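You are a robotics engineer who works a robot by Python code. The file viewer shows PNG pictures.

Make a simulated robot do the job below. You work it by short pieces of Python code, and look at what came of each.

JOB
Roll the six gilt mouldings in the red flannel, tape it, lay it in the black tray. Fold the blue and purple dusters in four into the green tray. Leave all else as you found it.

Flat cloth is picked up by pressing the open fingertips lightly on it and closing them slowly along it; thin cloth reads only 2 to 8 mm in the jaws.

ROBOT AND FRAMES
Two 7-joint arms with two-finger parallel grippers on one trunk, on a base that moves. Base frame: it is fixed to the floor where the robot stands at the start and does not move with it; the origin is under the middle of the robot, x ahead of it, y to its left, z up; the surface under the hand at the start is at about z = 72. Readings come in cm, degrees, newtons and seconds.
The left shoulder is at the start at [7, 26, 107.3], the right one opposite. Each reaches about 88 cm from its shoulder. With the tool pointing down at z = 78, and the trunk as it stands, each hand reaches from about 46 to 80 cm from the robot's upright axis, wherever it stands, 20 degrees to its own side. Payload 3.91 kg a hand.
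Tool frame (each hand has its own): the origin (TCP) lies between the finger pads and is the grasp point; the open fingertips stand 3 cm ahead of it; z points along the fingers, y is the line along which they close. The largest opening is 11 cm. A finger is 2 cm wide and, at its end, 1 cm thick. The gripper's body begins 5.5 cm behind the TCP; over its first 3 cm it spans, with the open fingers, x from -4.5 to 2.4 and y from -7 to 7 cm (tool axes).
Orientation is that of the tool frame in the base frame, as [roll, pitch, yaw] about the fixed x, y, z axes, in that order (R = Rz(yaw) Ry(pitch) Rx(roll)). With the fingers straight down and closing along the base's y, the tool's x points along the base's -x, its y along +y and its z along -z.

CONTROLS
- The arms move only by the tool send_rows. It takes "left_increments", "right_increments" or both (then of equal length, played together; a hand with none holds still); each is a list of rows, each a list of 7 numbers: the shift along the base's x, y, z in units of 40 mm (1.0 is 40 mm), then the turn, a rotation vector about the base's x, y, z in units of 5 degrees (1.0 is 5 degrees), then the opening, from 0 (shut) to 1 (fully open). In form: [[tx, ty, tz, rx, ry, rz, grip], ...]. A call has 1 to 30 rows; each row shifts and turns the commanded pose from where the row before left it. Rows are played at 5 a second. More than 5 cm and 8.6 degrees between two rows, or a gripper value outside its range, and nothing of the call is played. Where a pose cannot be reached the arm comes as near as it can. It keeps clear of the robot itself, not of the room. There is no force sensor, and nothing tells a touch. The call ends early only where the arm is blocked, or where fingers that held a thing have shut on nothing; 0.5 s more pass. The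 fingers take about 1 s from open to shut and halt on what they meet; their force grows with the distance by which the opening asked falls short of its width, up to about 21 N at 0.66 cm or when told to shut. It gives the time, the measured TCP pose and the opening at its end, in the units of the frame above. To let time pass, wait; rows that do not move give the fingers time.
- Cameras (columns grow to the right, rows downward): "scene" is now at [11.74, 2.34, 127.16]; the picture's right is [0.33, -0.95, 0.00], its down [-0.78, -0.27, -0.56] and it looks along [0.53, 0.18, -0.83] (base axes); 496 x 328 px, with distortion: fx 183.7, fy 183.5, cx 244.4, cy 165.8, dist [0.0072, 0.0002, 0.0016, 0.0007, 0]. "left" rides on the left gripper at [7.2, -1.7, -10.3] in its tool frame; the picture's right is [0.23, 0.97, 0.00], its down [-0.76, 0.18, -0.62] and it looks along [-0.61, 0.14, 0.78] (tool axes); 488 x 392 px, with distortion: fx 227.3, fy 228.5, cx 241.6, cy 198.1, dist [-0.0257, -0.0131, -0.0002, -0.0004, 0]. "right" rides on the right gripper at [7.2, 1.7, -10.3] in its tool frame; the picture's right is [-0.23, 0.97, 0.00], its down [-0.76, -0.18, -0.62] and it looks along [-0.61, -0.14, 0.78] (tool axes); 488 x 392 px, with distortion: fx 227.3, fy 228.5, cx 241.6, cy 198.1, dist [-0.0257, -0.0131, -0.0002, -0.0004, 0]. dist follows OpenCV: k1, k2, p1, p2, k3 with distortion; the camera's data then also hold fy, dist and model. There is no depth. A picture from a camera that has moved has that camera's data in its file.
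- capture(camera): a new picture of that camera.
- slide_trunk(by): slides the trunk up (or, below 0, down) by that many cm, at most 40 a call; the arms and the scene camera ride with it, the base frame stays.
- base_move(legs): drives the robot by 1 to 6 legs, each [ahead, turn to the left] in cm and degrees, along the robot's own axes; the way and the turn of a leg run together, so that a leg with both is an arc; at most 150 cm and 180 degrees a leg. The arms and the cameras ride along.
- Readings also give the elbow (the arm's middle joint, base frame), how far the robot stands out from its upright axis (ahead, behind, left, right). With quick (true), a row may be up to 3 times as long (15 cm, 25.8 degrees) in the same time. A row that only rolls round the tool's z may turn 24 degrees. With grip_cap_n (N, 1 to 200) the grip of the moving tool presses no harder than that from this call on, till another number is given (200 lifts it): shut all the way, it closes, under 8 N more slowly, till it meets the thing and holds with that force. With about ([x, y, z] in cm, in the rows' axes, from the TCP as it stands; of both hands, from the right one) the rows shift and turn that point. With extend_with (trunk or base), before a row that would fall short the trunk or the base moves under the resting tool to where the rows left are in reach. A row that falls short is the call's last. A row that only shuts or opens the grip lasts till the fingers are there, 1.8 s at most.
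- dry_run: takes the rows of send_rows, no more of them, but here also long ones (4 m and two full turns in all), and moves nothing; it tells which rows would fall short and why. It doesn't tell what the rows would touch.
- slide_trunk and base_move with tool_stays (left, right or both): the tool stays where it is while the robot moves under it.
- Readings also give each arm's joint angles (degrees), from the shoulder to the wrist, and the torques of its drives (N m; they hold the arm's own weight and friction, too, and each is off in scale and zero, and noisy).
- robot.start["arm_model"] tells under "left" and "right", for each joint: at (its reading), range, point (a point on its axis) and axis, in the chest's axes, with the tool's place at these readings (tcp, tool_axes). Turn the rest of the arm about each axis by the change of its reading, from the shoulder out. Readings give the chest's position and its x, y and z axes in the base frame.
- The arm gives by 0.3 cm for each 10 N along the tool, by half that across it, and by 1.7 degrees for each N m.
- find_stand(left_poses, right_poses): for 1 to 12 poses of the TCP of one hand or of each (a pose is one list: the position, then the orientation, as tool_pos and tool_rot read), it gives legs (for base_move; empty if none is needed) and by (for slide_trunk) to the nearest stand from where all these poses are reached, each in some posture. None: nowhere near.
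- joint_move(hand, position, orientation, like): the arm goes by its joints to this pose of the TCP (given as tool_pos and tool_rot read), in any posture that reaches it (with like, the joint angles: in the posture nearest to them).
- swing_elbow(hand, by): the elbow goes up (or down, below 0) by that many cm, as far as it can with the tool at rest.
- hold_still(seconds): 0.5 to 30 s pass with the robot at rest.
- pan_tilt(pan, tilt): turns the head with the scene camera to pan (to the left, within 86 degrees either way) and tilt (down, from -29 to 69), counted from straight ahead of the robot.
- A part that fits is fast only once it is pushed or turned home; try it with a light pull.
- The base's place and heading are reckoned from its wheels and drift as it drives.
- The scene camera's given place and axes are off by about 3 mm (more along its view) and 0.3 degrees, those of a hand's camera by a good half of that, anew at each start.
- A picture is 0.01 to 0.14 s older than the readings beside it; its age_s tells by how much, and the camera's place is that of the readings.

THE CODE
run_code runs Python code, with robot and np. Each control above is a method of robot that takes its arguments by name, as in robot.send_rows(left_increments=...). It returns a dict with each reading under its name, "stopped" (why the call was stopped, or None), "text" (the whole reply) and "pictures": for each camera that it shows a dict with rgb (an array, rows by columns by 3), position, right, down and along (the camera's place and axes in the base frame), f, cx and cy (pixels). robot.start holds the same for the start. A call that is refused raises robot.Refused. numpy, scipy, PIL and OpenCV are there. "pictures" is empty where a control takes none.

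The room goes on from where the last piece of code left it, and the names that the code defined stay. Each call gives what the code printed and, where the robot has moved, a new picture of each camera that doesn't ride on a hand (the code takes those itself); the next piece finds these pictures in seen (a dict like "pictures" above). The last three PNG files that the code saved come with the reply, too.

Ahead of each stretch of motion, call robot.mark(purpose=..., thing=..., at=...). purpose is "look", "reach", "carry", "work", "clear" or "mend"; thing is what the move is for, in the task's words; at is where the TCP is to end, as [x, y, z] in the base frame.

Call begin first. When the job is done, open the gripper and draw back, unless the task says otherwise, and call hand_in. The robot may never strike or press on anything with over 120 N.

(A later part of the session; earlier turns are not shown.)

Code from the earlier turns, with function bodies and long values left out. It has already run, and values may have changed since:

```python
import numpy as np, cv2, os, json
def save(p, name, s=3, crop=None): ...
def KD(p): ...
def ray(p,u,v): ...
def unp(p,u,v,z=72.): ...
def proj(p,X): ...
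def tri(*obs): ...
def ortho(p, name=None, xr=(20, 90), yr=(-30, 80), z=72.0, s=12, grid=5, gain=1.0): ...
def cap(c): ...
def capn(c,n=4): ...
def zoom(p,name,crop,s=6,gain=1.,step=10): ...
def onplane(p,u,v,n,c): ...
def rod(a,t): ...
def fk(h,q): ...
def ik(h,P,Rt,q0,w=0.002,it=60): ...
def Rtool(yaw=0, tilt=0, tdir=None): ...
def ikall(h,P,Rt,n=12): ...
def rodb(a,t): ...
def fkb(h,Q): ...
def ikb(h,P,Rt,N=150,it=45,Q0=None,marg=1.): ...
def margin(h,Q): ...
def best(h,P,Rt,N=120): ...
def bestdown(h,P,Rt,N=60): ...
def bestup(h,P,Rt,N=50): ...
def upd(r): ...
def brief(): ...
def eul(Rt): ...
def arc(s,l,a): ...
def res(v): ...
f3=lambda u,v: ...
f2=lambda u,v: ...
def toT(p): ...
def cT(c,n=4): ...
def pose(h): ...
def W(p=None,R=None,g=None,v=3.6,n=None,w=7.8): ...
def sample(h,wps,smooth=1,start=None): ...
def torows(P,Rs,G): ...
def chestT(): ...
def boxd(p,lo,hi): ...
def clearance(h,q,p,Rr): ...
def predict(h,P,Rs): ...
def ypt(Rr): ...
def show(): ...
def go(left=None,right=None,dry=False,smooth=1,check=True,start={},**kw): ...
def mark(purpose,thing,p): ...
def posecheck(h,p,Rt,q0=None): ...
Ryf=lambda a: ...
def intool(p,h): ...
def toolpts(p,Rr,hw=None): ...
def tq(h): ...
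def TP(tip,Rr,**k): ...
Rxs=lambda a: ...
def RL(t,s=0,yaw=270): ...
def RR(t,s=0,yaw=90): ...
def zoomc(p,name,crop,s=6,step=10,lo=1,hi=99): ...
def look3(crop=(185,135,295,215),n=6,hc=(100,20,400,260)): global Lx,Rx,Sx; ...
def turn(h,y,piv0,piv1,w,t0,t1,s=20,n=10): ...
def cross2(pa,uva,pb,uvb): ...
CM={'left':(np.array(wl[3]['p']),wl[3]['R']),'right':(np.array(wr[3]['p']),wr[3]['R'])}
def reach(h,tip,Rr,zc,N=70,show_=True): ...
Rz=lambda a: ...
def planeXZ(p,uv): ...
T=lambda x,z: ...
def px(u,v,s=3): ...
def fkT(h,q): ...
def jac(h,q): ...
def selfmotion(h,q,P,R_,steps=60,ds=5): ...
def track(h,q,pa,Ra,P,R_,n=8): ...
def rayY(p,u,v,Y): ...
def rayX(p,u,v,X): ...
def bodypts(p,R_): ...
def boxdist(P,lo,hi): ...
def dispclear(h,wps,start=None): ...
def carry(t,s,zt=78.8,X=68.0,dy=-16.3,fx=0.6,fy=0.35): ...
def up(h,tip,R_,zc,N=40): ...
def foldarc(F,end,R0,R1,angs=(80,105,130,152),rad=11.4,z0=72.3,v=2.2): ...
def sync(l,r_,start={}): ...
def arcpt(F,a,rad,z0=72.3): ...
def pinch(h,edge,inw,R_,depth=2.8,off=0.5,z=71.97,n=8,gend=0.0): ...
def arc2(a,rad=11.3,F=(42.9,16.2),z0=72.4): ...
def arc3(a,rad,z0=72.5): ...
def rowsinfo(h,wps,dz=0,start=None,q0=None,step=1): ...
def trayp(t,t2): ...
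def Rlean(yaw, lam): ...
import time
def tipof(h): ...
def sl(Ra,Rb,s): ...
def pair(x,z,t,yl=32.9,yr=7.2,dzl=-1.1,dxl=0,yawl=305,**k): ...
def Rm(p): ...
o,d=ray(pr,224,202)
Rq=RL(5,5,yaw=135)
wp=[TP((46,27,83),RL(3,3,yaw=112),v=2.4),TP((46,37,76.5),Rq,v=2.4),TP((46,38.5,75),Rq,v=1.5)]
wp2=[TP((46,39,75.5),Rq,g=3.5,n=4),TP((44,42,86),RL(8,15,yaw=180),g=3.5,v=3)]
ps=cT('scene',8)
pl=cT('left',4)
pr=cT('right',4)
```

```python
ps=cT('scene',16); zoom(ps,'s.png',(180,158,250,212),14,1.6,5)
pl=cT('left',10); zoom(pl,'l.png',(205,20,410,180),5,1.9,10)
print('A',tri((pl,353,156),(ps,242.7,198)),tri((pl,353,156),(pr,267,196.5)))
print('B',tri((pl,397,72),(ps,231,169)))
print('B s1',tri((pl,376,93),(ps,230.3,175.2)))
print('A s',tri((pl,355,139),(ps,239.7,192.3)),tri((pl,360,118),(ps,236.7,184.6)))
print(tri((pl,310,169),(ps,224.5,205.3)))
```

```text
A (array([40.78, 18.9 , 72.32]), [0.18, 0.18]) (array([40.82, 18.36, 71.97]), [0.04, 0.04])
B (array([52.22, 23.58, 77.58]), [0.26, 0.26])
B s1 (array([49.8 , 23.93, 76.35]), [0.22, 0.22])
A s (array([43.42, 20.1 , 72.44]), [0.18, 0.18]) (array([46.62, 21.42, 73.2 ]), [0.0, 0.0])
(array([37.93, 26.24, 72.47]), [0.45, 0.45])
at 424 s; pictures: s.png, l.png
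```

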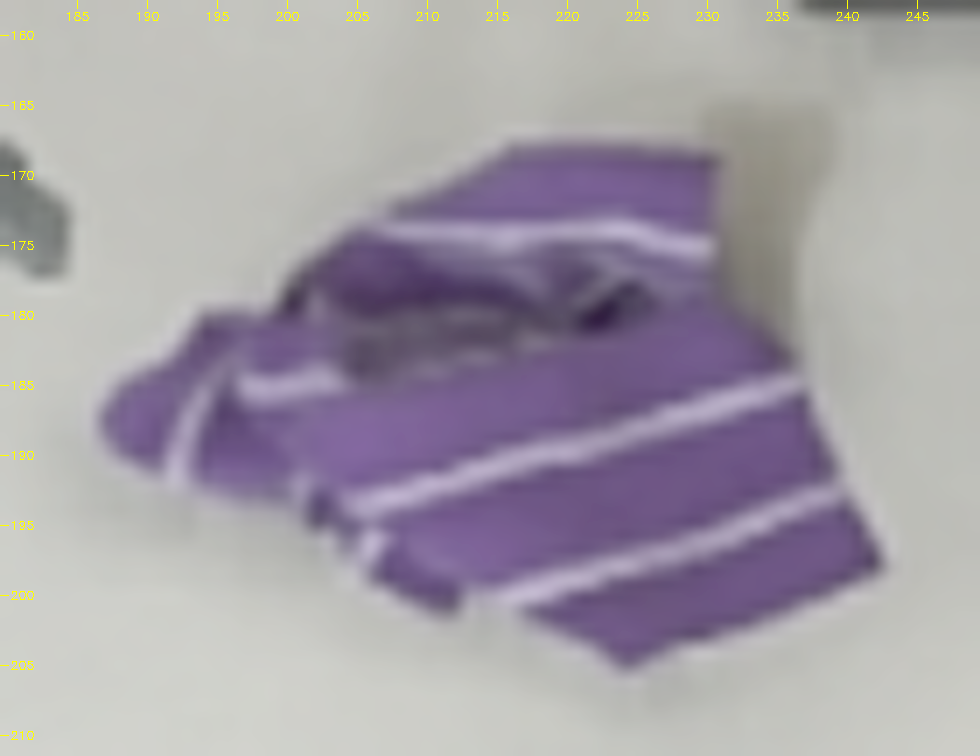

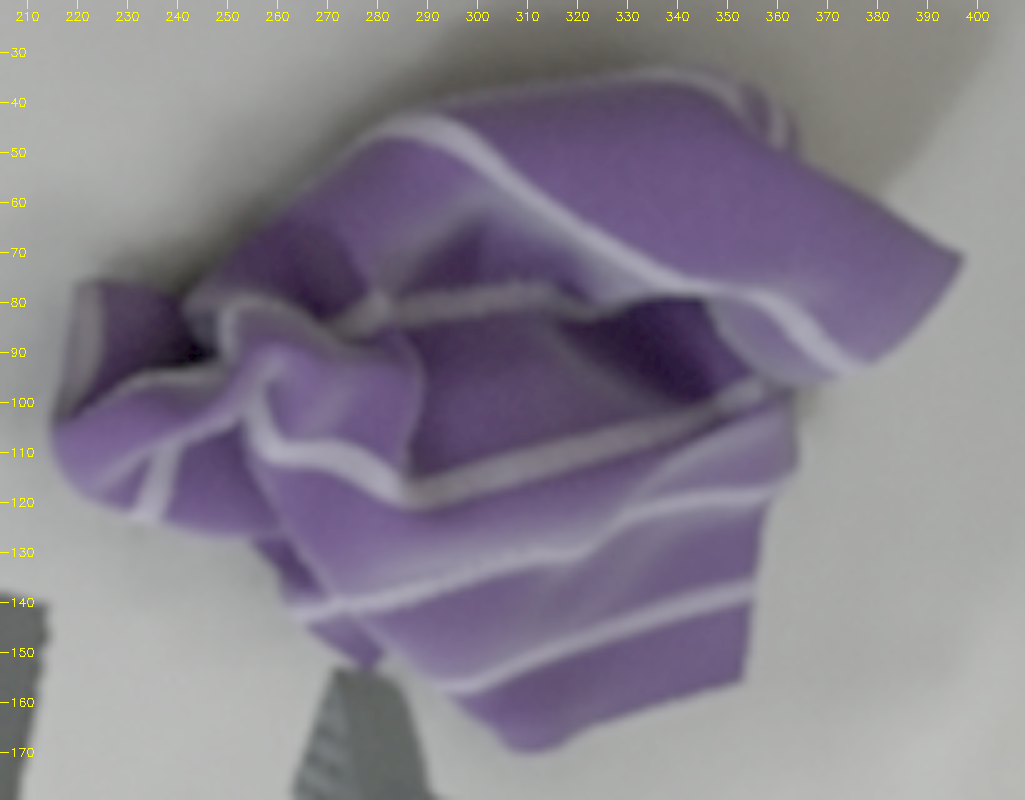

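```python
A_=np.array([40.8,18.65]); inw=np.array([np.cos(np.radians(69)),np.sin(np.radians(69))])
RpA=Rtool(159)
c=np.r_[A_+inw*1.15,72.0]
wr=[TP((40,11,82),RR(6,4,130),g=3.3),TP(c+[0,-0.5,4],RpA,g=3.3,v=2.6)]
rowsinfo('right',wr+[TP(c,RpA)],step=2)
go(right=wr+[TP(c,RpA),TP(c+np.r_[inw*1.5,0],RpA)],dry=True)
```

```text
0 [40.   0.3 85.9] [  95   32 -118  124  -57  -22   77] 0.0 {}
2 [40.   4.6 84.3] [  93   23 -118  119  -58  -20   69] 0.0 {}
4 [40.   8.9 82.8] [  92   14 -119  113  -58  -16   59] 0.0 {}
6 [40.2 12.7 80.8] [  90    7 -120  104  -58  -12   47] 0.0 {}
8 [40.7 16.  78.4] [  88    0 -121   95  -57   -7   34] 0.0 {}
10 [41.1 18.9 75.8] [  85   -7 -124   84  -56   -2   23] 0.0 {}
12 [41.2 19.7 72. ] [  81  -10 -127   77  -53   -1   18] 0.0 {}
rows {'right': 13}
 pred right err 0.0 margin 10 {} q [81, -12, -127, 73, -54, 1, 18]
every row is in reach
at 424 s; pictures: scene
```

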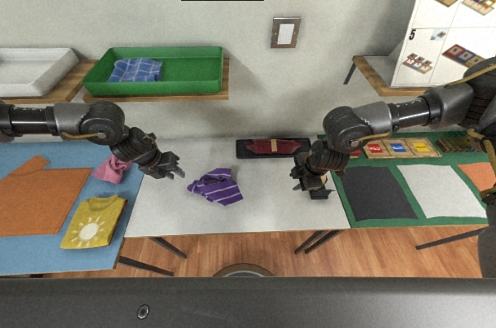

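```python
mark('reach','purple duster: corner',c+[0,0,3])
go(right=wr)
pr=cT('right',4); zoom(pr,'r.png',(100,20,360,240),4,1.4,20)
ortho(pr,'o.png',xr=(34,54),yr=(12,32),z=72.15,s=40,grid=1,gain=1.3)
```

```text
t 426.7 stopped None chest z 123.24
  left [43.61 42.82 88.89] yaw/tilt/dir (179.1, 16.7, -61) w 3.51 q [93, 46, -116, 117, -51, -11, -23] tq [19.56, -0.76, 7.27, 0.3, 0.49] {}
  right [41.24 19.19 78.98] yaw/tilt/dir (158.8, 0.3, 177) w 3.29 q [85, -8, -124, 83, -57, 0, 21] tq [19.16, -0.6, 7.56, 0.96, 0.11] {}
at 427 s; pictures: scene, r.png, o.png
```

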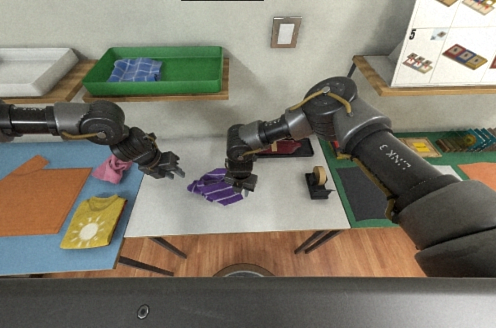

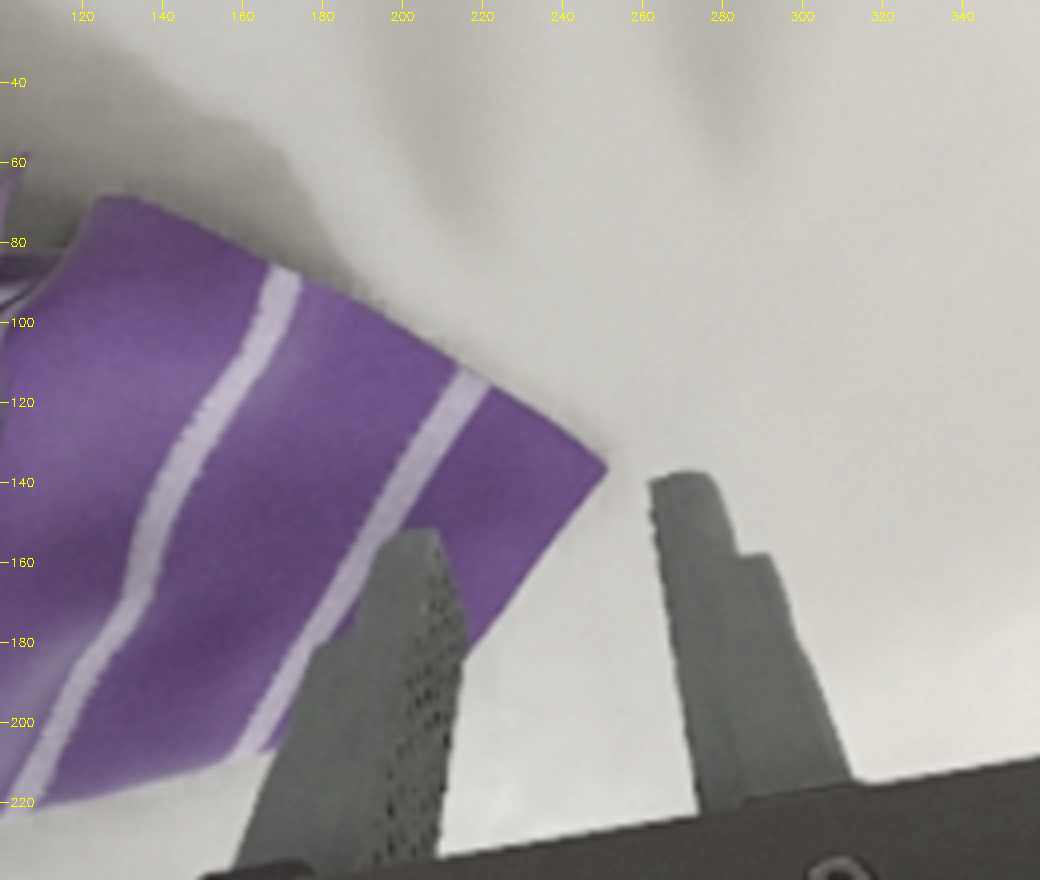

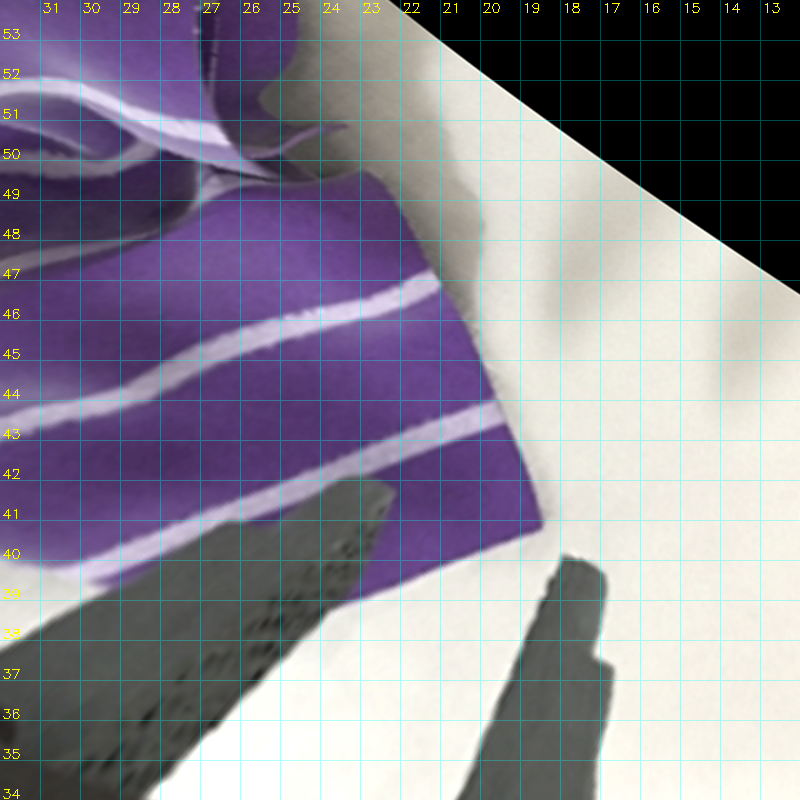

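```python
A_=np.array([40.85,18.45])
c1=pinch('right',A_,inw,RpA,depth=2.8,off=0.5,z=71.97)
RhR=RR(5,8,90)
wr=[TP(c1+[0,0,5],RR(1,1,152),v=2),TP((42,19,95),RR(4,5,118),v=3.2),TP((42,15,115),RhR,v=3.0)]
RvL=RL(8,60,270)
wl=[TP((43.5,43,87.5),RL(8,22,yaw=195),g=3.3),TP((42.5,38,90),RL(8,42,yaw=235),g=3.2),TP((42,32,91.5),RvL,g=3.0)]
wl,wr=sync(wl,wr,start={'right':CM['right']})
go(wl,wr,dry=True,start={'right':CM['right']})
```

```text
t 427.9 stopped None chest z 123.2
  left [43.57 42.83 88.87] yaw/tilt/dir (179.1, 16.7, -61) w 3.51 q [93, 46, -116, 117, -51, -11, -23] tq [20.26, 0.12, 7.31, 0.49, 0.3] {}
  right [41.26 19.54 75.14] yaw/tilt/dir (158.7, 0.4, 35) w 3.29 q [78, -7, -121, 76, -59, -5, 15] tq [16.97, -1.19, 5.58, 1.39, -0.11] {}
give [-0.01  0.01  0.17]
t 430.1 stopped None chest z 123.19
  left [43.59 42.81 88.9 ] yaw/tilt/dir (179.1, 16.7, -61) w 3.51 q [93, 46, -116, 117, -51, -11, -23] tq [19.51, -0.86, 6.69, 0.89, 0.4] {}
  right [41.75 20.84 75.15] yaw/tilt/dir (159.2, 0.4, -7) w 0.18 q [78, -10, -121, 73, -59, -4, 14] tq [16.31, -2.85, 6.15, 1.11, 0.36] {}
rows {'left': 16, 'right': 16}
 pred left err 0.0 margin 27 {'shelfL': 6.2} q [72, 57, -101, 114, -18, 14, 49]
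 pred right err 0.0 margin 2 {'shelfL': 6.9} q [119, 12, -88, 104, -82, 24, 94]
every row is in reach
at 430 s; pictures: scene
```

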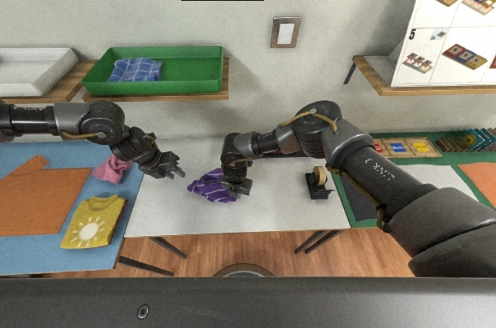

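```python
mark('work','purple duster: lift by a corner to open it',(41.7,14.6,118))
go(wl,wr,start={'right':CM['right']})
time.sleep(2.5)
ps=cT('scene',5); zoom(ps,'s.png',(215,105,295,205),10,1.4,5)
pl=cT('left',3); zoom(pl,'l.png',(130,0,370,240),4,1.7,20)
pr=cT('right',3); zoom(pr,'r.png',(100,0,380,240),3,1.5,20)
```

```text
t 433.8 stopped None chest z 123.32
  left [41.81 34.63 92.99] yaw/tilt/dir (265.8, 60.5, -85) w 3.18 q [72, 57, -100, 114, -18, 14, 49] tq [16.36, 3.5, 7.99, 1.76, 1.33] {}
  right [ 41.7   14.61 117.96] yaw/tilt/dir (90.4, 9.2, 58) w 0.18 q [127, 12, -100, 106, -69, 28, 97] tq [16.39, 1.01, 7.25, -2.57, 0.35] {}
at 438 s; pictures: scene, s.png, l.png, r.png
```

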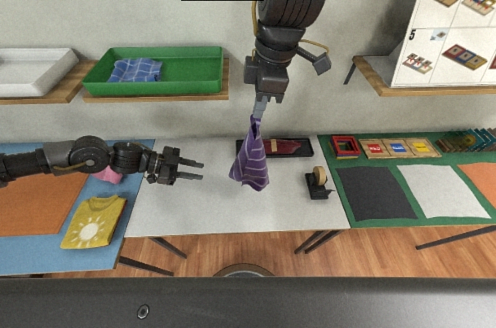

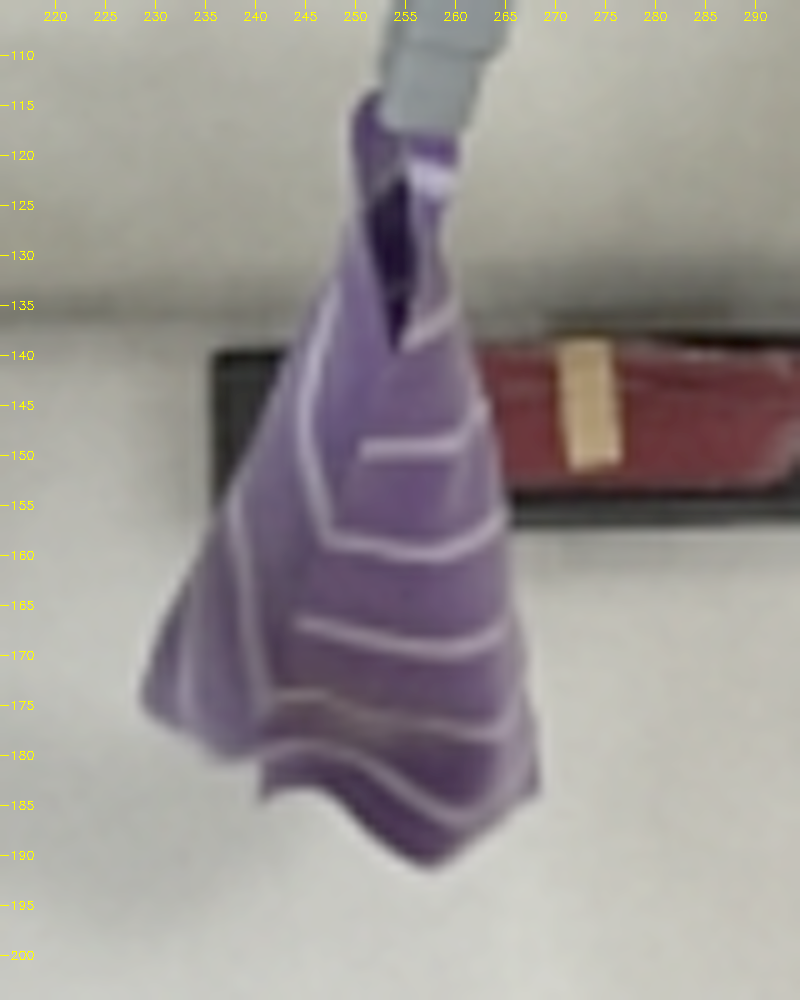

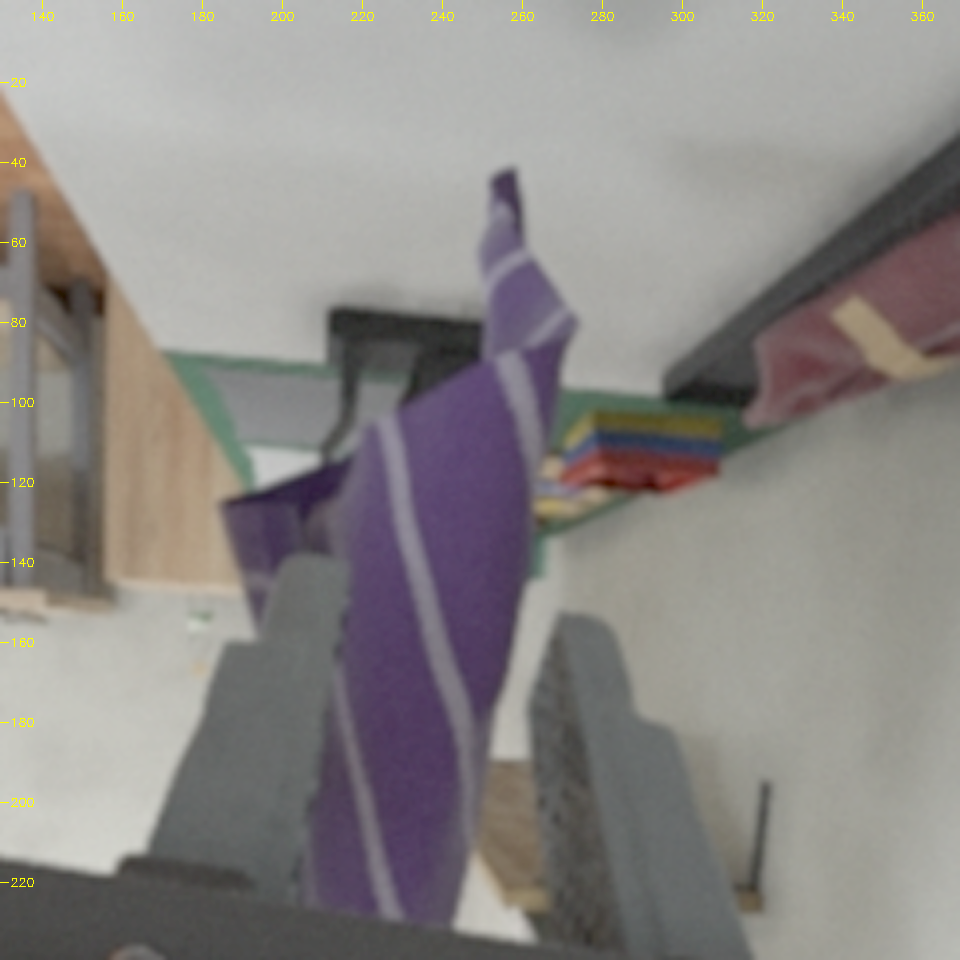

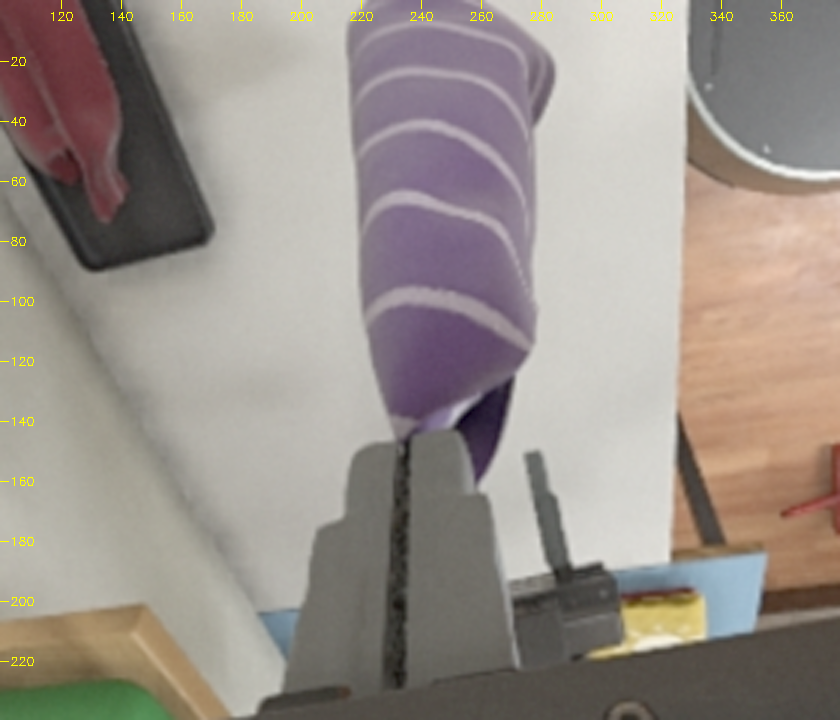

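```python
ps=cT('scene',12); zoom(ps,'s.png',(222,150,274,196),20,1.6,2)
pl=cT('left',8); zoom(pl,'l.png',(170,80,280,200),8,2.0,10)
for z in (86.5,87.5,88.5): 
    X=unp(ps,240.6,184.6,z); print(X.round(1),proj(pl,X).round(1))
print(tri((pl,185,125),(ps,257.5,191)))
print(tri((pl,225,105),(ps,233,177.5)),tri((pl,257,88),(ps,228.5,175.5)))
print(pl['position'])
```

```text
[39.2 19.7 86.5] [[205.2 115.1]]
[38.6 19.7 87.5] [[200.  123.8]]
[38.1 19.7 88.5] [[194.8 132.4]]
(array([36.21, 13.96, 86.97]), [0.0, 0.0])
(array([41.76, 22.4 , 86.13]), [0.56, 0.56]) (array([44.31, 24.15, 84.43]), [0.08, 0.08])
[40.36 47.21 91.55]
at 439 s; pictures: s.png, l.png
```

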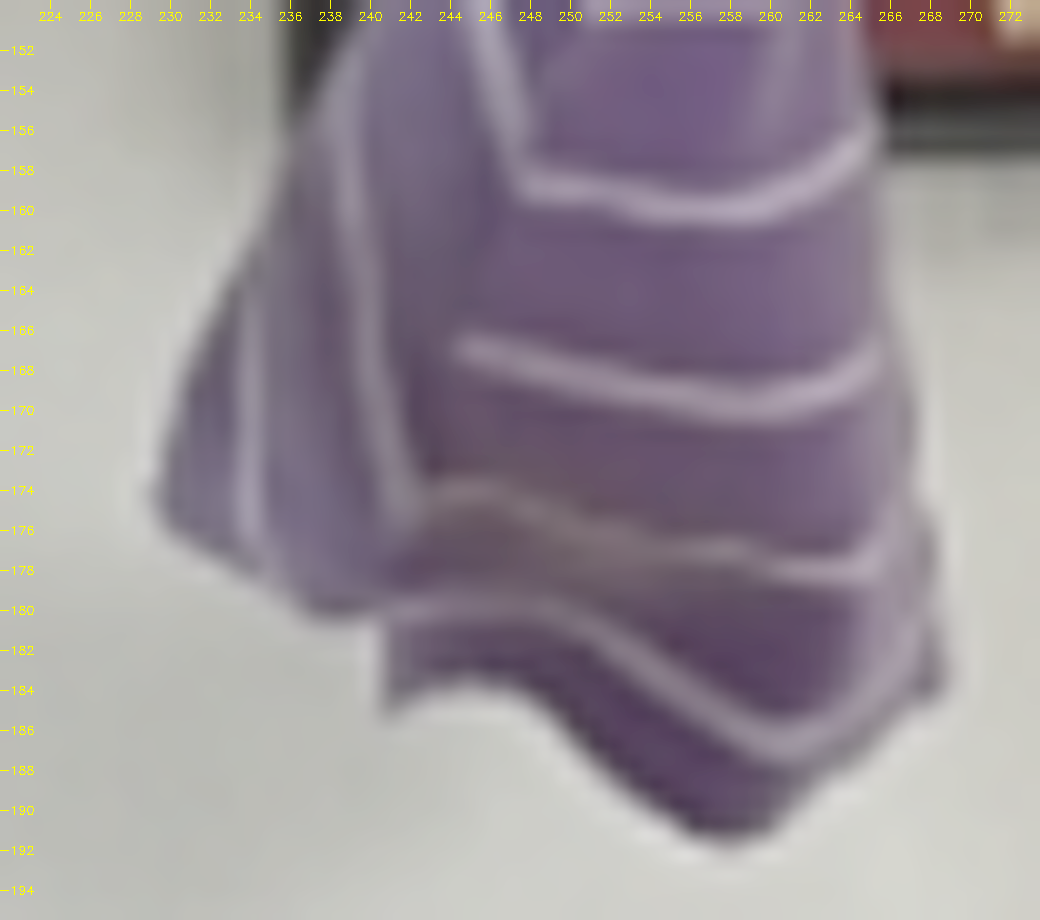

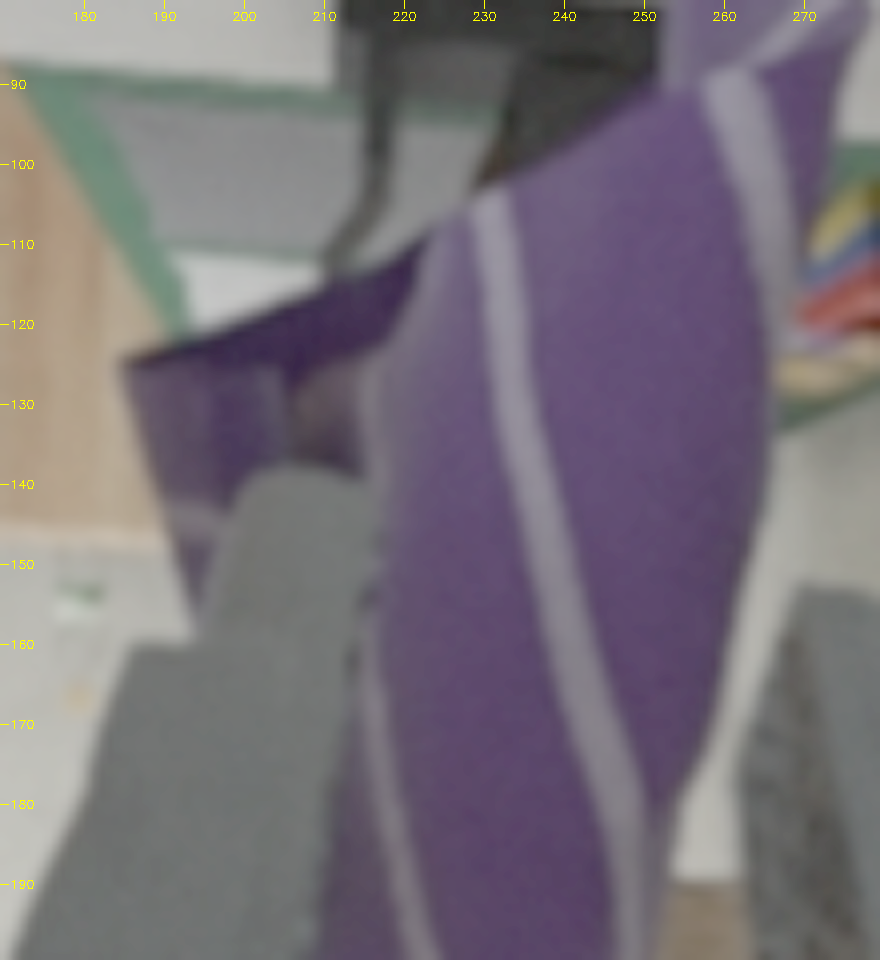

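```python
RgL=Rz(14)@RL(0,72,270)
d=np.array([np.cos(np.radians(284)),np.sin(np.radians(284)),0]); nrm=np.array([np.cos(np.radians(14)),np.sin(np.radians(14)),0])
C=np.array([38.6,19.7,88.9])
pre=C-4*d-1.2*nrm+[0,0,0.5]
wl=[TP(pre,RgL,g=3.0,v=2.4,w=5)]
go(left=wl,dry=True)
mark('reach','purple duster: second corner',pre-3*RgL[:,2])
go(left=wl)
ps=cT('scene',10); zoom(ps,'s.png',(215,155,274,200),17,1.6,2)
pl=cT('left',6); zoom(pl,'l.png',(180,60,320,220),6,2.0,10)
```

```text
rows {'left': 5}
 pred left err 0.0 margin 21 {} q [53, 50, -100, 122, 3, -5, 50]
every row is in reach
t 440.9 stopped None chest z 123.33
  left [35.83 26.07 90.31] yaw/tilt/dir (283.6, 72.2, -76) w 3.18 q [53, 50, -100, 122, 4, -5, 50] tq [15.17, 4.89, 6.63, 3.99, 1.1] {}
  right [ 41.67  14.67 117.95] yaw/tilt/dir (90.6, 9.2, 58) w 0.18 q [127, 12, -100, 106, -69, 28, 97] tq [15.7, 1.64, 7.14, -2.75, 0.27] {}
at 441 s; pictures: scene, s.png, l.png
```

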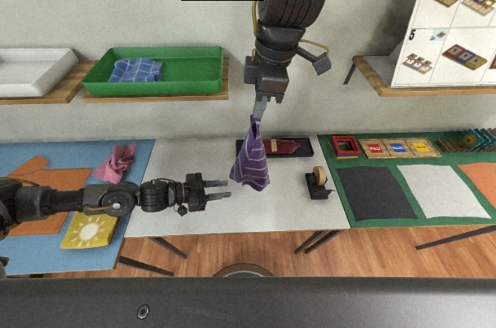

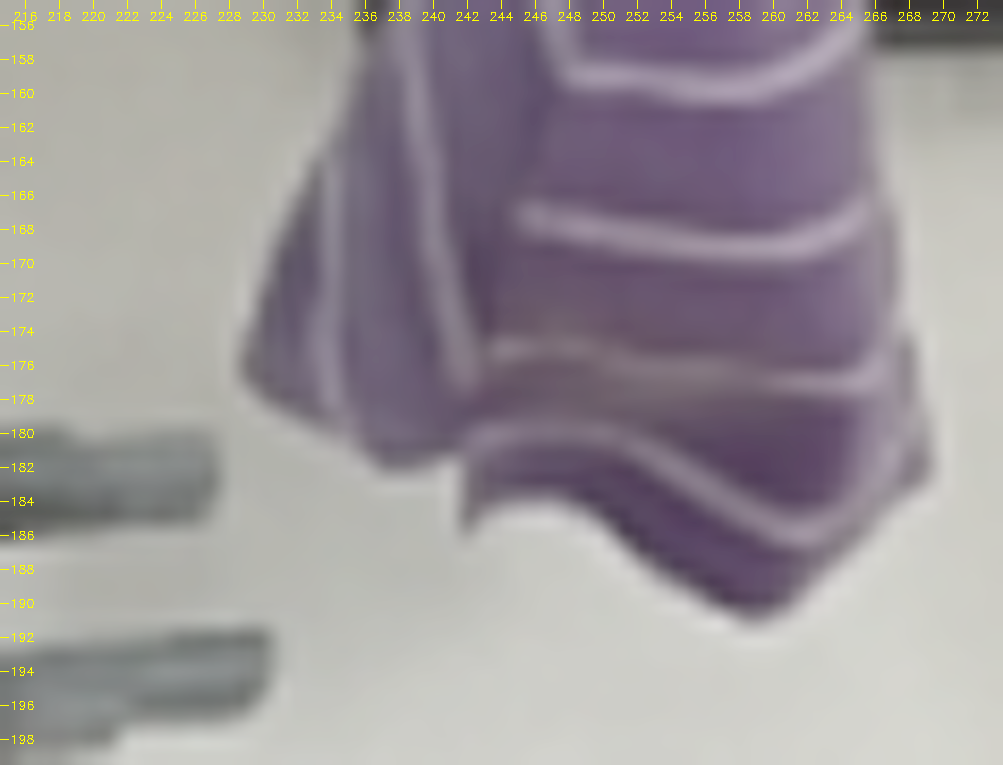

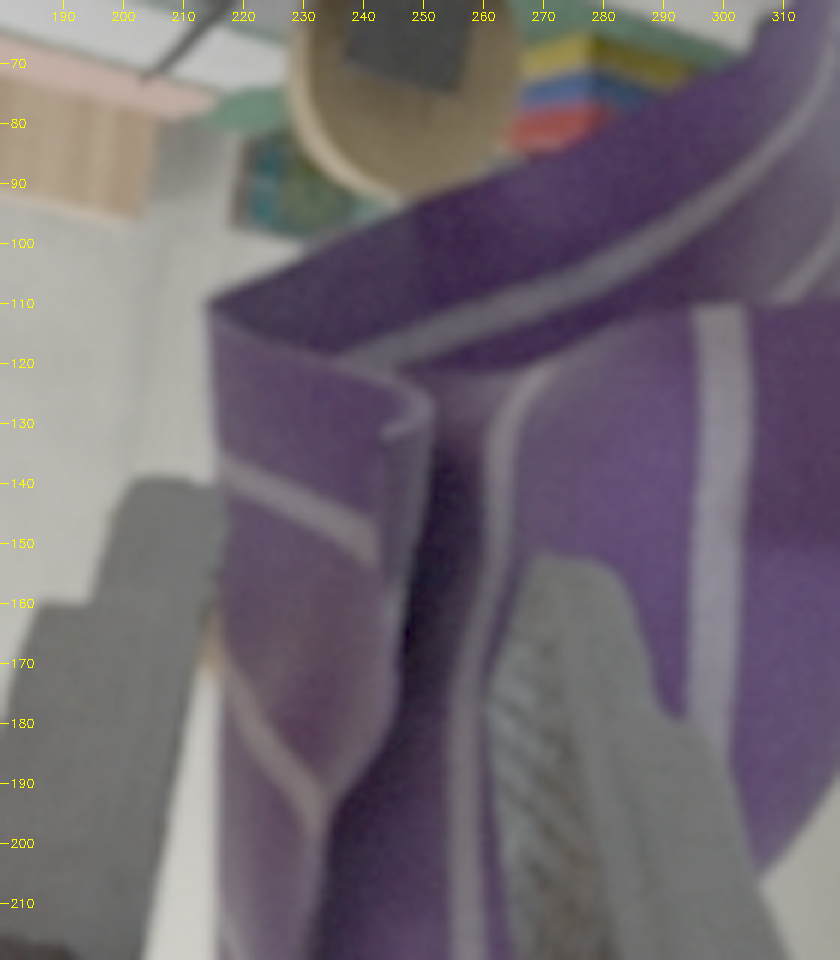

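```python
time.sleep(1.0)
ps=cT('scene',6); zoom(ps,'s.png',(215,155,274,200),17,1.6,2)
pl=cT('left',4); zoom(pl,'l.png',(180,60,320,220),6,2.0,10)
```

```text
at 441 s; pictures: s.png, l.png
```

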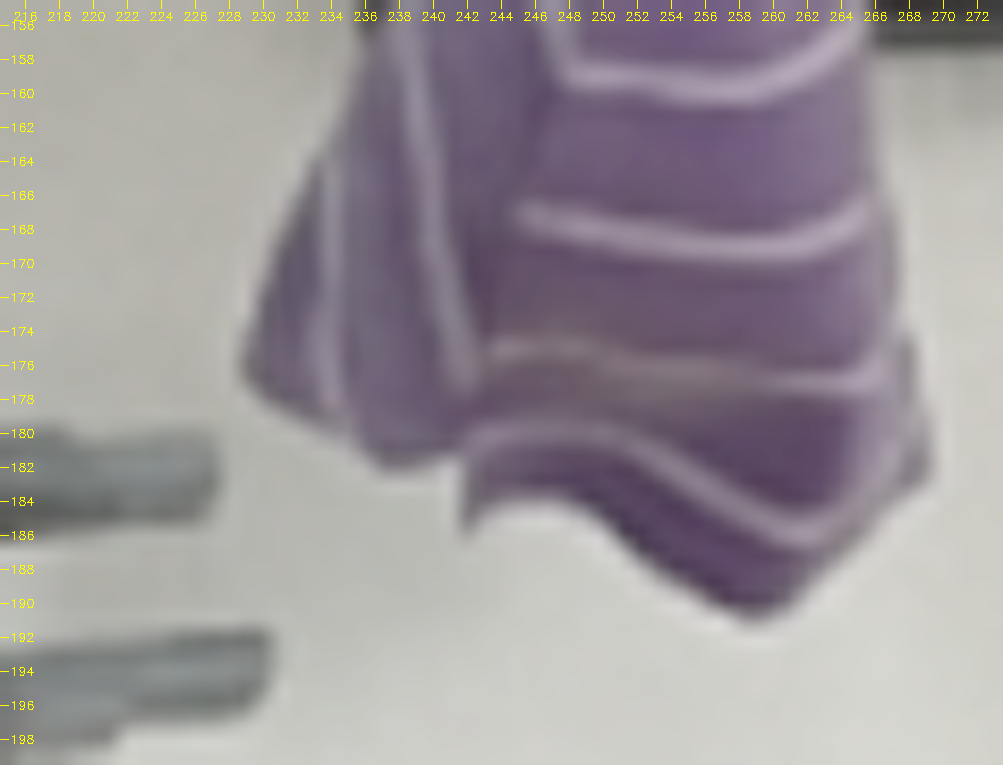

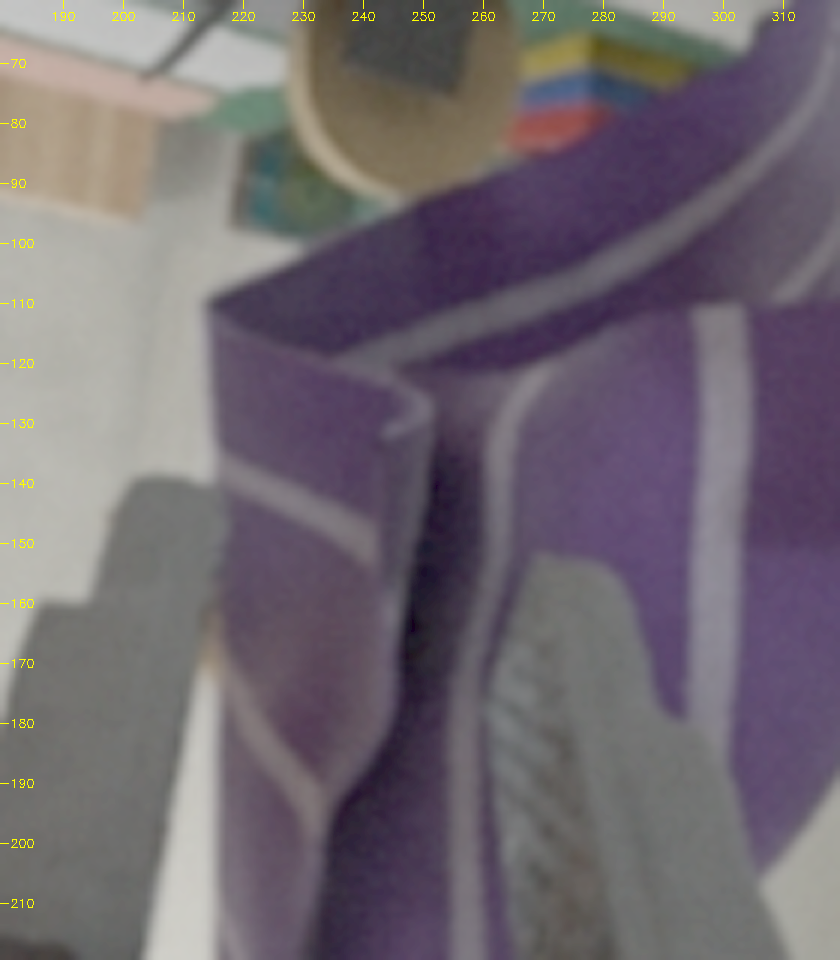

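```python
p,Rr=pose('left')
for nm,a,b in [('corner',(243,132),(241.8,186)),('s1 edge',(242.5,153),(242,181)),('bend',(251,127),(246,183.8)),('fold',(214,110),(259,191)),('s2 edge',(232,196),(243.3,175.3)),('inner s',(268,121),(242.5,181)),('inner s2',(299,110.5),(234.5,180))]:
    X,e=tri((pl,*a),(ps,*b)); print(nm,X.round(2),e,(Rr.T@(X-p)).round(2))
```

```text
corner [37.76 19.25 87.9 ] [0.06, 0.06] [0.13 0.23 7.48]
s1 edge [38.4  19.05 89.74] [0.29, 0.29] [-1.73  0.81  7.25]
bend [38.87 17.78 87.44] [0.02, 0.02] [0.06 0.95 9.24]
fold [36.27 13.43 86.77] [0.02, 0.02] [-0.43 -2.62 12.87]
s2 edge [38.27 18.65 93.81] [0.13, 0.13] [-5.71  0.61  6.35]
inner s [40.13 18.85 86.76] [0.3, 0.3] [0.94 2.42 8.74]
inner s2 [41.22 21.66 85.59] [0.42, 0.42] [2.81 4.15 6.75]
at 441 s; pictures: none, as the robot has not moved
```

```python
t0=tipof('left')
t1=t0+Rr@np.array([-1.0,-0.55,2.5]); t2=t0+Rr@np.array([-1.0,-0.55,6.7])
go(left=[TP(t1,RgL,g=3.0,v=1.6),TP(t2,RgL,g=3.0,v=1.1)])
ps=cT('scene',6); zoom(ps,'s.png',(215,155,274,200),17,1.6,2)
pl=cT('left',4); zoom(pl,'l.png',(180,70,320,230),6,2.0,10)
```

```text
t 442.5 stopped None chest z 123.33
  left [36.96 19.35 89.24] yaw/tilt/dir (283.9, 71.6, -76) w 3.18 q [52, 40, -98, 117, 2, -11, 51] tq [16.17, 2.72, 6.7, 4.37, 1.25] {}
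  right [ 41.7   14.65 117.93] yaw/tilt/dir (90.6, 9.2, 58) w 0.18 q [127, 12, -100, 106, -69, 28, 97] tq [16.02, 2.41, 7.51, -2.84, 0.27] {}
at 444 s; pictures: scene, s.png, l.png
```

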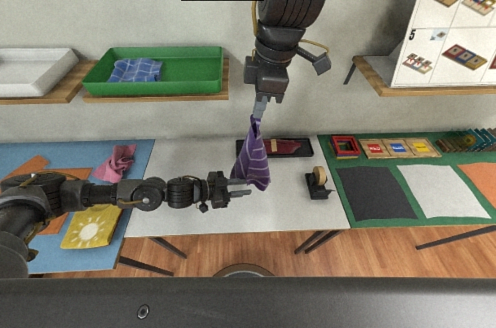

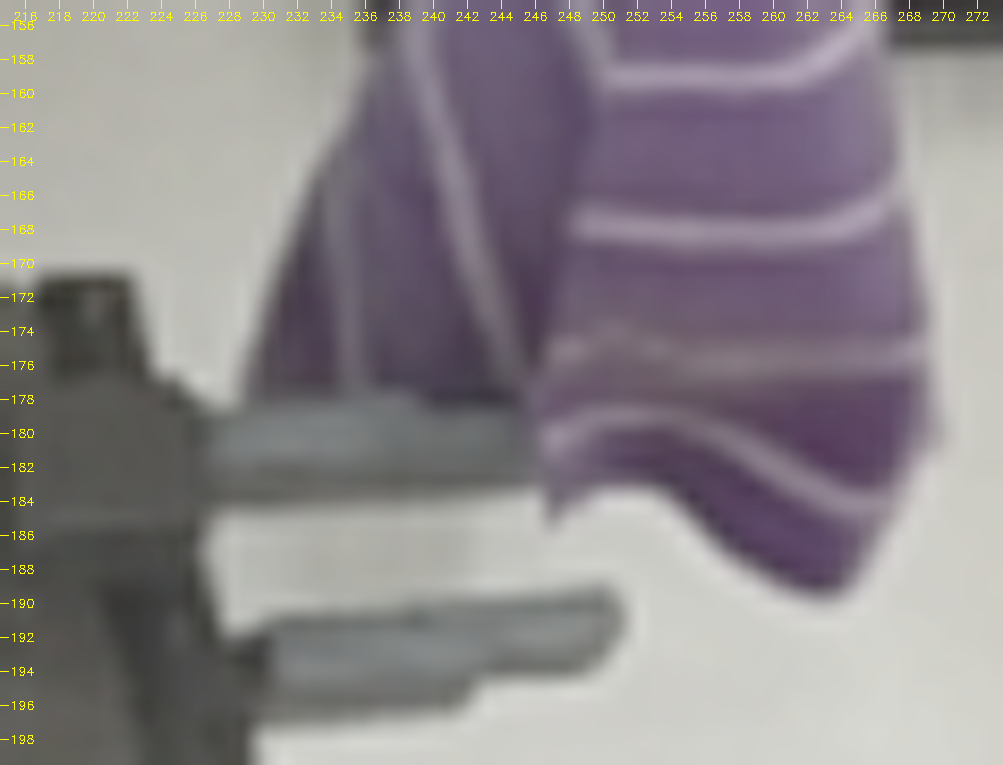

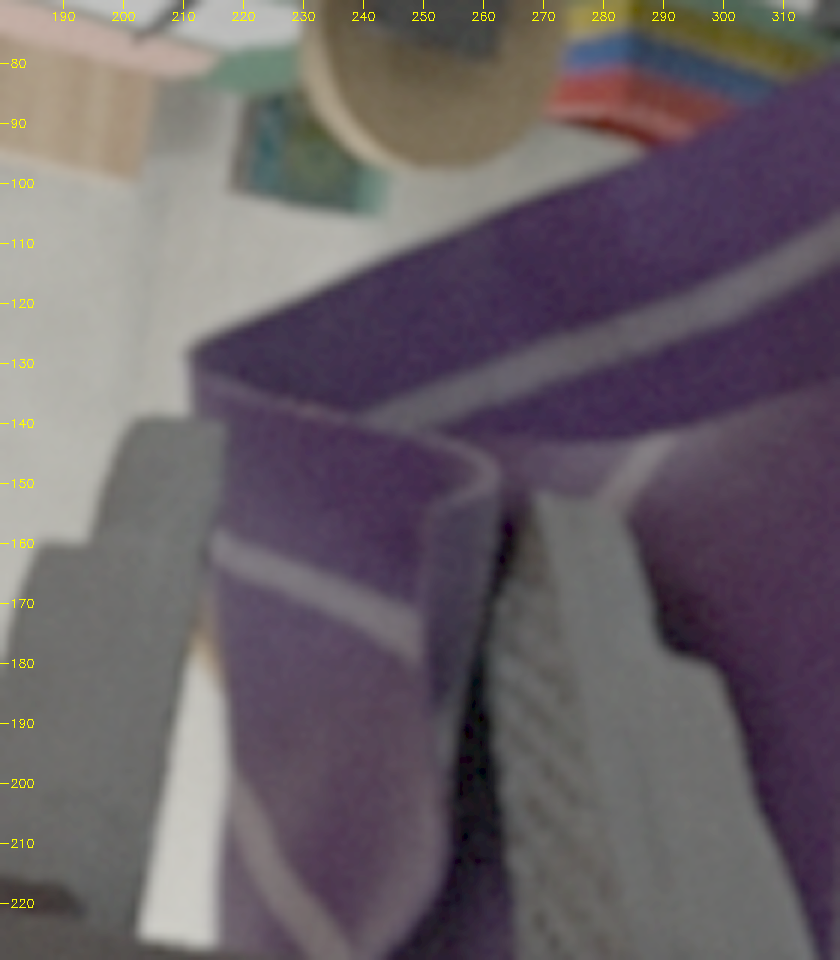

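```python
p,Rr=pose('left')
X,e=tri((pl,250.5,154),(ps,247,185.5)); print(X.round(2),e,(Rr.T@(X-p)).round(2))
t3=t2+RgL@np.array([0,0.25,0.95])
go(left=[TP(t3,RgL,g=2.0,n=2),TP(t3,RgL,g=0,n=4)],smooth=0)
ps=cT('scene',6); zoom(ps,'s.png',(215,155,274,200),17,1.6,2)
pl=cT('left',4); zoom(pl,'l.png',(180,70,320,230),6,2.0,10)
```

```text
[37.99 17.44 87.69] [0.09, 0.09] [0.81 0.55 2.48]
t 446.4 stopped None chest z 123.25
  left [37.34 18.75 88.93] yaw/tilt/dir (284.5, 72.0, -76) w 0.18 q [53, 38, -99, 116, 4, -11, 52] tq [16.27, 1.96, 6.71, 4.45, 1.25] {}
  right [ 41.68  14.67 117.94] yaw/tilt/dir (90.6, 9.2, 58) w 0.18 q [127, 12, -100, 106, -69, 28, 97] tq [16.27, 1.99, 7.33, -2.91, 0.26] {}
at 447 s; pictures: scene, s.png, l.png
```

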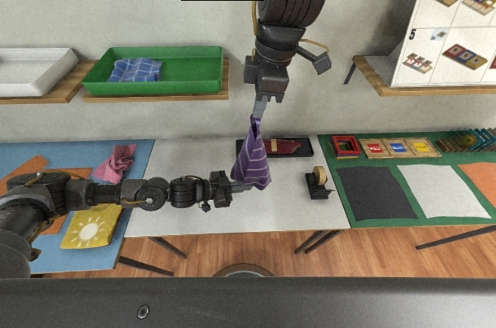

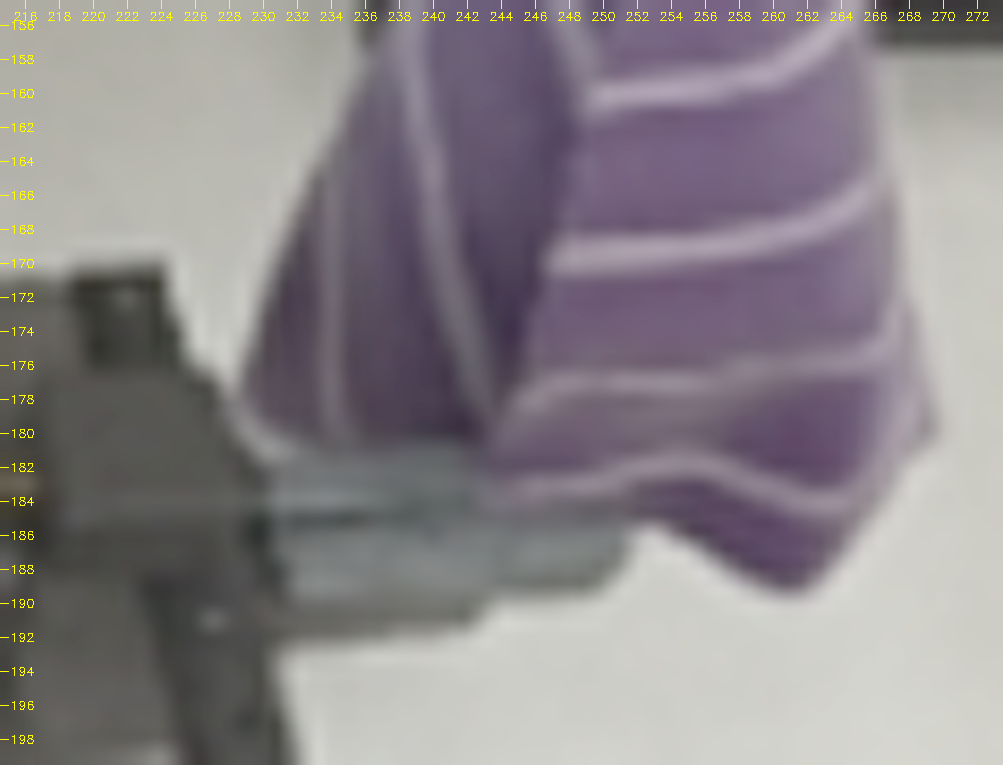

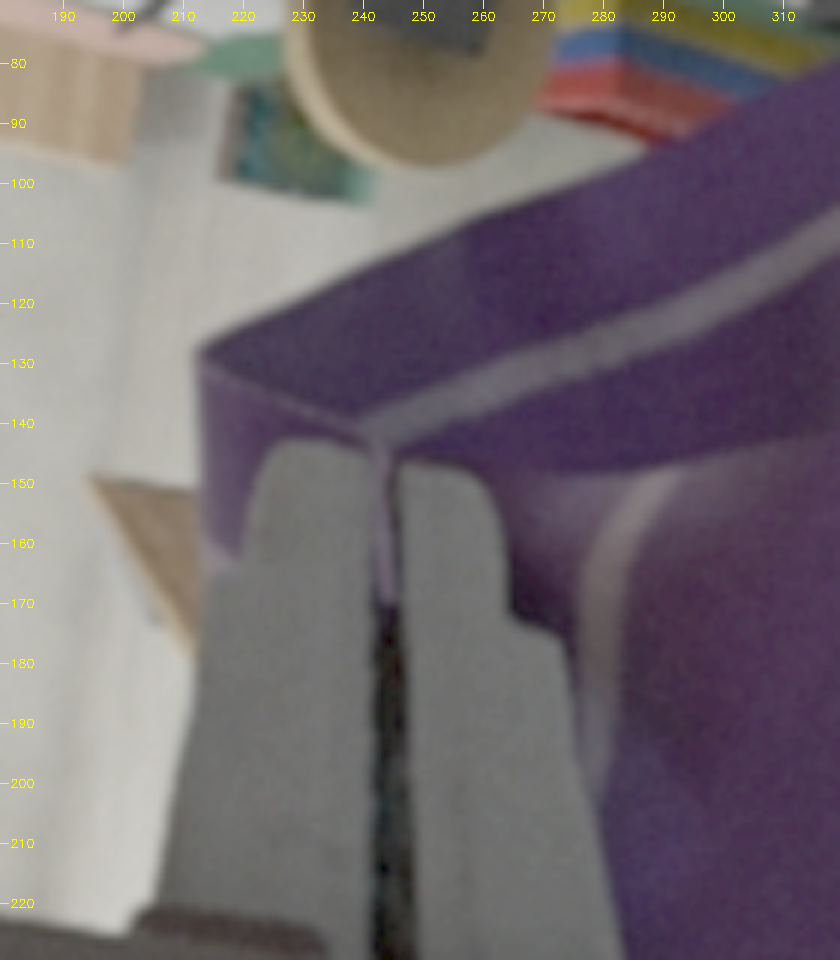

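```python
L0,R0_=tipof('left'),tipof('right'); RL0,RR0=pose('left')[1],pose('right')[1]
RLe=RL(10,5,yaw=270); RRe=RR(10,5,55)
m0=(L0+R0_)/2; m1=np.array([37.5,20.,103.5]); v0=(L0-R0_); d0=np.linalg.norm(v0); v0/=d0; print(d0)
wl=[];wr=[]
N=15
for i in range(1,N+1):
    s=i/N; ss=s*s*(3-2*s)*0.5+0.5*s
    ang=np.arccos(v0@[0,1,0]); v=(np.sin((1-ss)*ang)*v0+np.sin(ss*ang)*np.array([0,1,0]))/np.sin(ang)
    dd=d0+(25.8-d0)*ss-1.0*np.sin(np.pi*ss)
    m=m0+(m1-m0)*ss+np.array([0,0,2.5*np.sin(np.pi*ss)])
    wl.append(TP(m+v*dd/2,sl(RL0,RLe,ss),n=1,v=4.9,w=8.5)); wr.append(TP(m-v*dd/2,sl(RR0,RRe,ss),n=1,v=4.9,w=8.5))
wl,wr=sync(wl,wr)
rowsinfo('left',wl,step=3); rowsinfo('right',wr,step=3)
go(wl,wr,dry=True,smooth=0)
```

```text
27.270086802891587
0 [38. 16. 88.] [ 53  38 -99 116   4 -11  52] 0.0 {}
3 [37.8 19.7 90.3] [  63   43 -100  124   -9  -19   60] 0.0 {}
6 [37.6 24.6 94.1] [  81   45 -102  133  -31  -23   80] 0.0 {}
9 [37.4 28.9 98.2] [ 100   40 -104  138  -51  -15  100] 0.0 {}
12 [ 37.5  31.7 101.4] [ 113   32 -105  138  -62   -4  109] 0.0 {}
15 [ 37.5  32.9 103.5] [ 119   25 -106  136  -68    5  112] 0.0 {}
0 [ 41.9  15.1 115. ] [ 127   12 -100  106  -69   29   97] 0.0 {}
3 [ 41.4  12.7 115.6] [128  15 -99 109 -70  28 102] 0.0 {}
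6 [ 40.6   9.8 114.9] [128  20 -99 115 -71  26 111] 0.0 {}
9 [ 39.4   7.7 111.9] [125  23 -99 122 -70  20 122] 0.0 {}
12 [ 38.3   6.9 107.3] [ 121   23 -101  128  -69   12  135] 0.0 {}
15 [ 37.5   7.1 103.5] [ 117   21 -103  131  -69    5  143] 0.0 {}
rows {'left': 15, 'right': 15}
 pred left err 0.0 margin 5 {} q [119, 25, -106, 136, -68, 5, 112]
 pred right err 0.0 margin 12 {} q [117, 21, -103, 131, -69, 5, 143]
every row is in reach
at 448 s; pictures: scene
```

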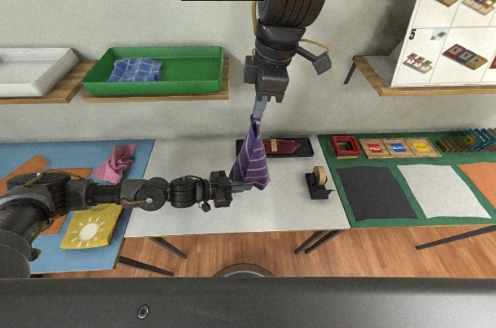

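```python
mark('work','purple duster: spread it open',(37,33,106.5))
go(wl,wr,smooth=0)
time.sleep(1.5)
ps=cT('scene',8); zoom(ps,'s.png',(180,140,300,215),9,1.4,5)
pr=cT('right',3); zoom(pr,'r.png',(150,0,400,240),4,1.4,20)
pl=cT('left',3); zoom(pl,'l.png',(130,0,330,240),4,1.7,20)
```

```text
t 451.6 stopped None chest z 123.29
  left [ 36.92  33.1  106.48] yaw/tilt/dir (269.1, 11.3, -27) w 0.18 q [119, 25, -106, 136, -68, 5, 112] tq [18.32, -0.85, 6.02, -1.76, -0.01] {}
  right [ 36.98   6.78 106.43] yaw/tilt/dir (55.5, 11.4, 26) w 0.18 q [116, 21, -103, 132, -70, 5, 143] tq [15.6, 0.37, 7.12, -1.33, 0.13] {}
at 453 s; pictures: scene, s.png, r.png, l.png
```

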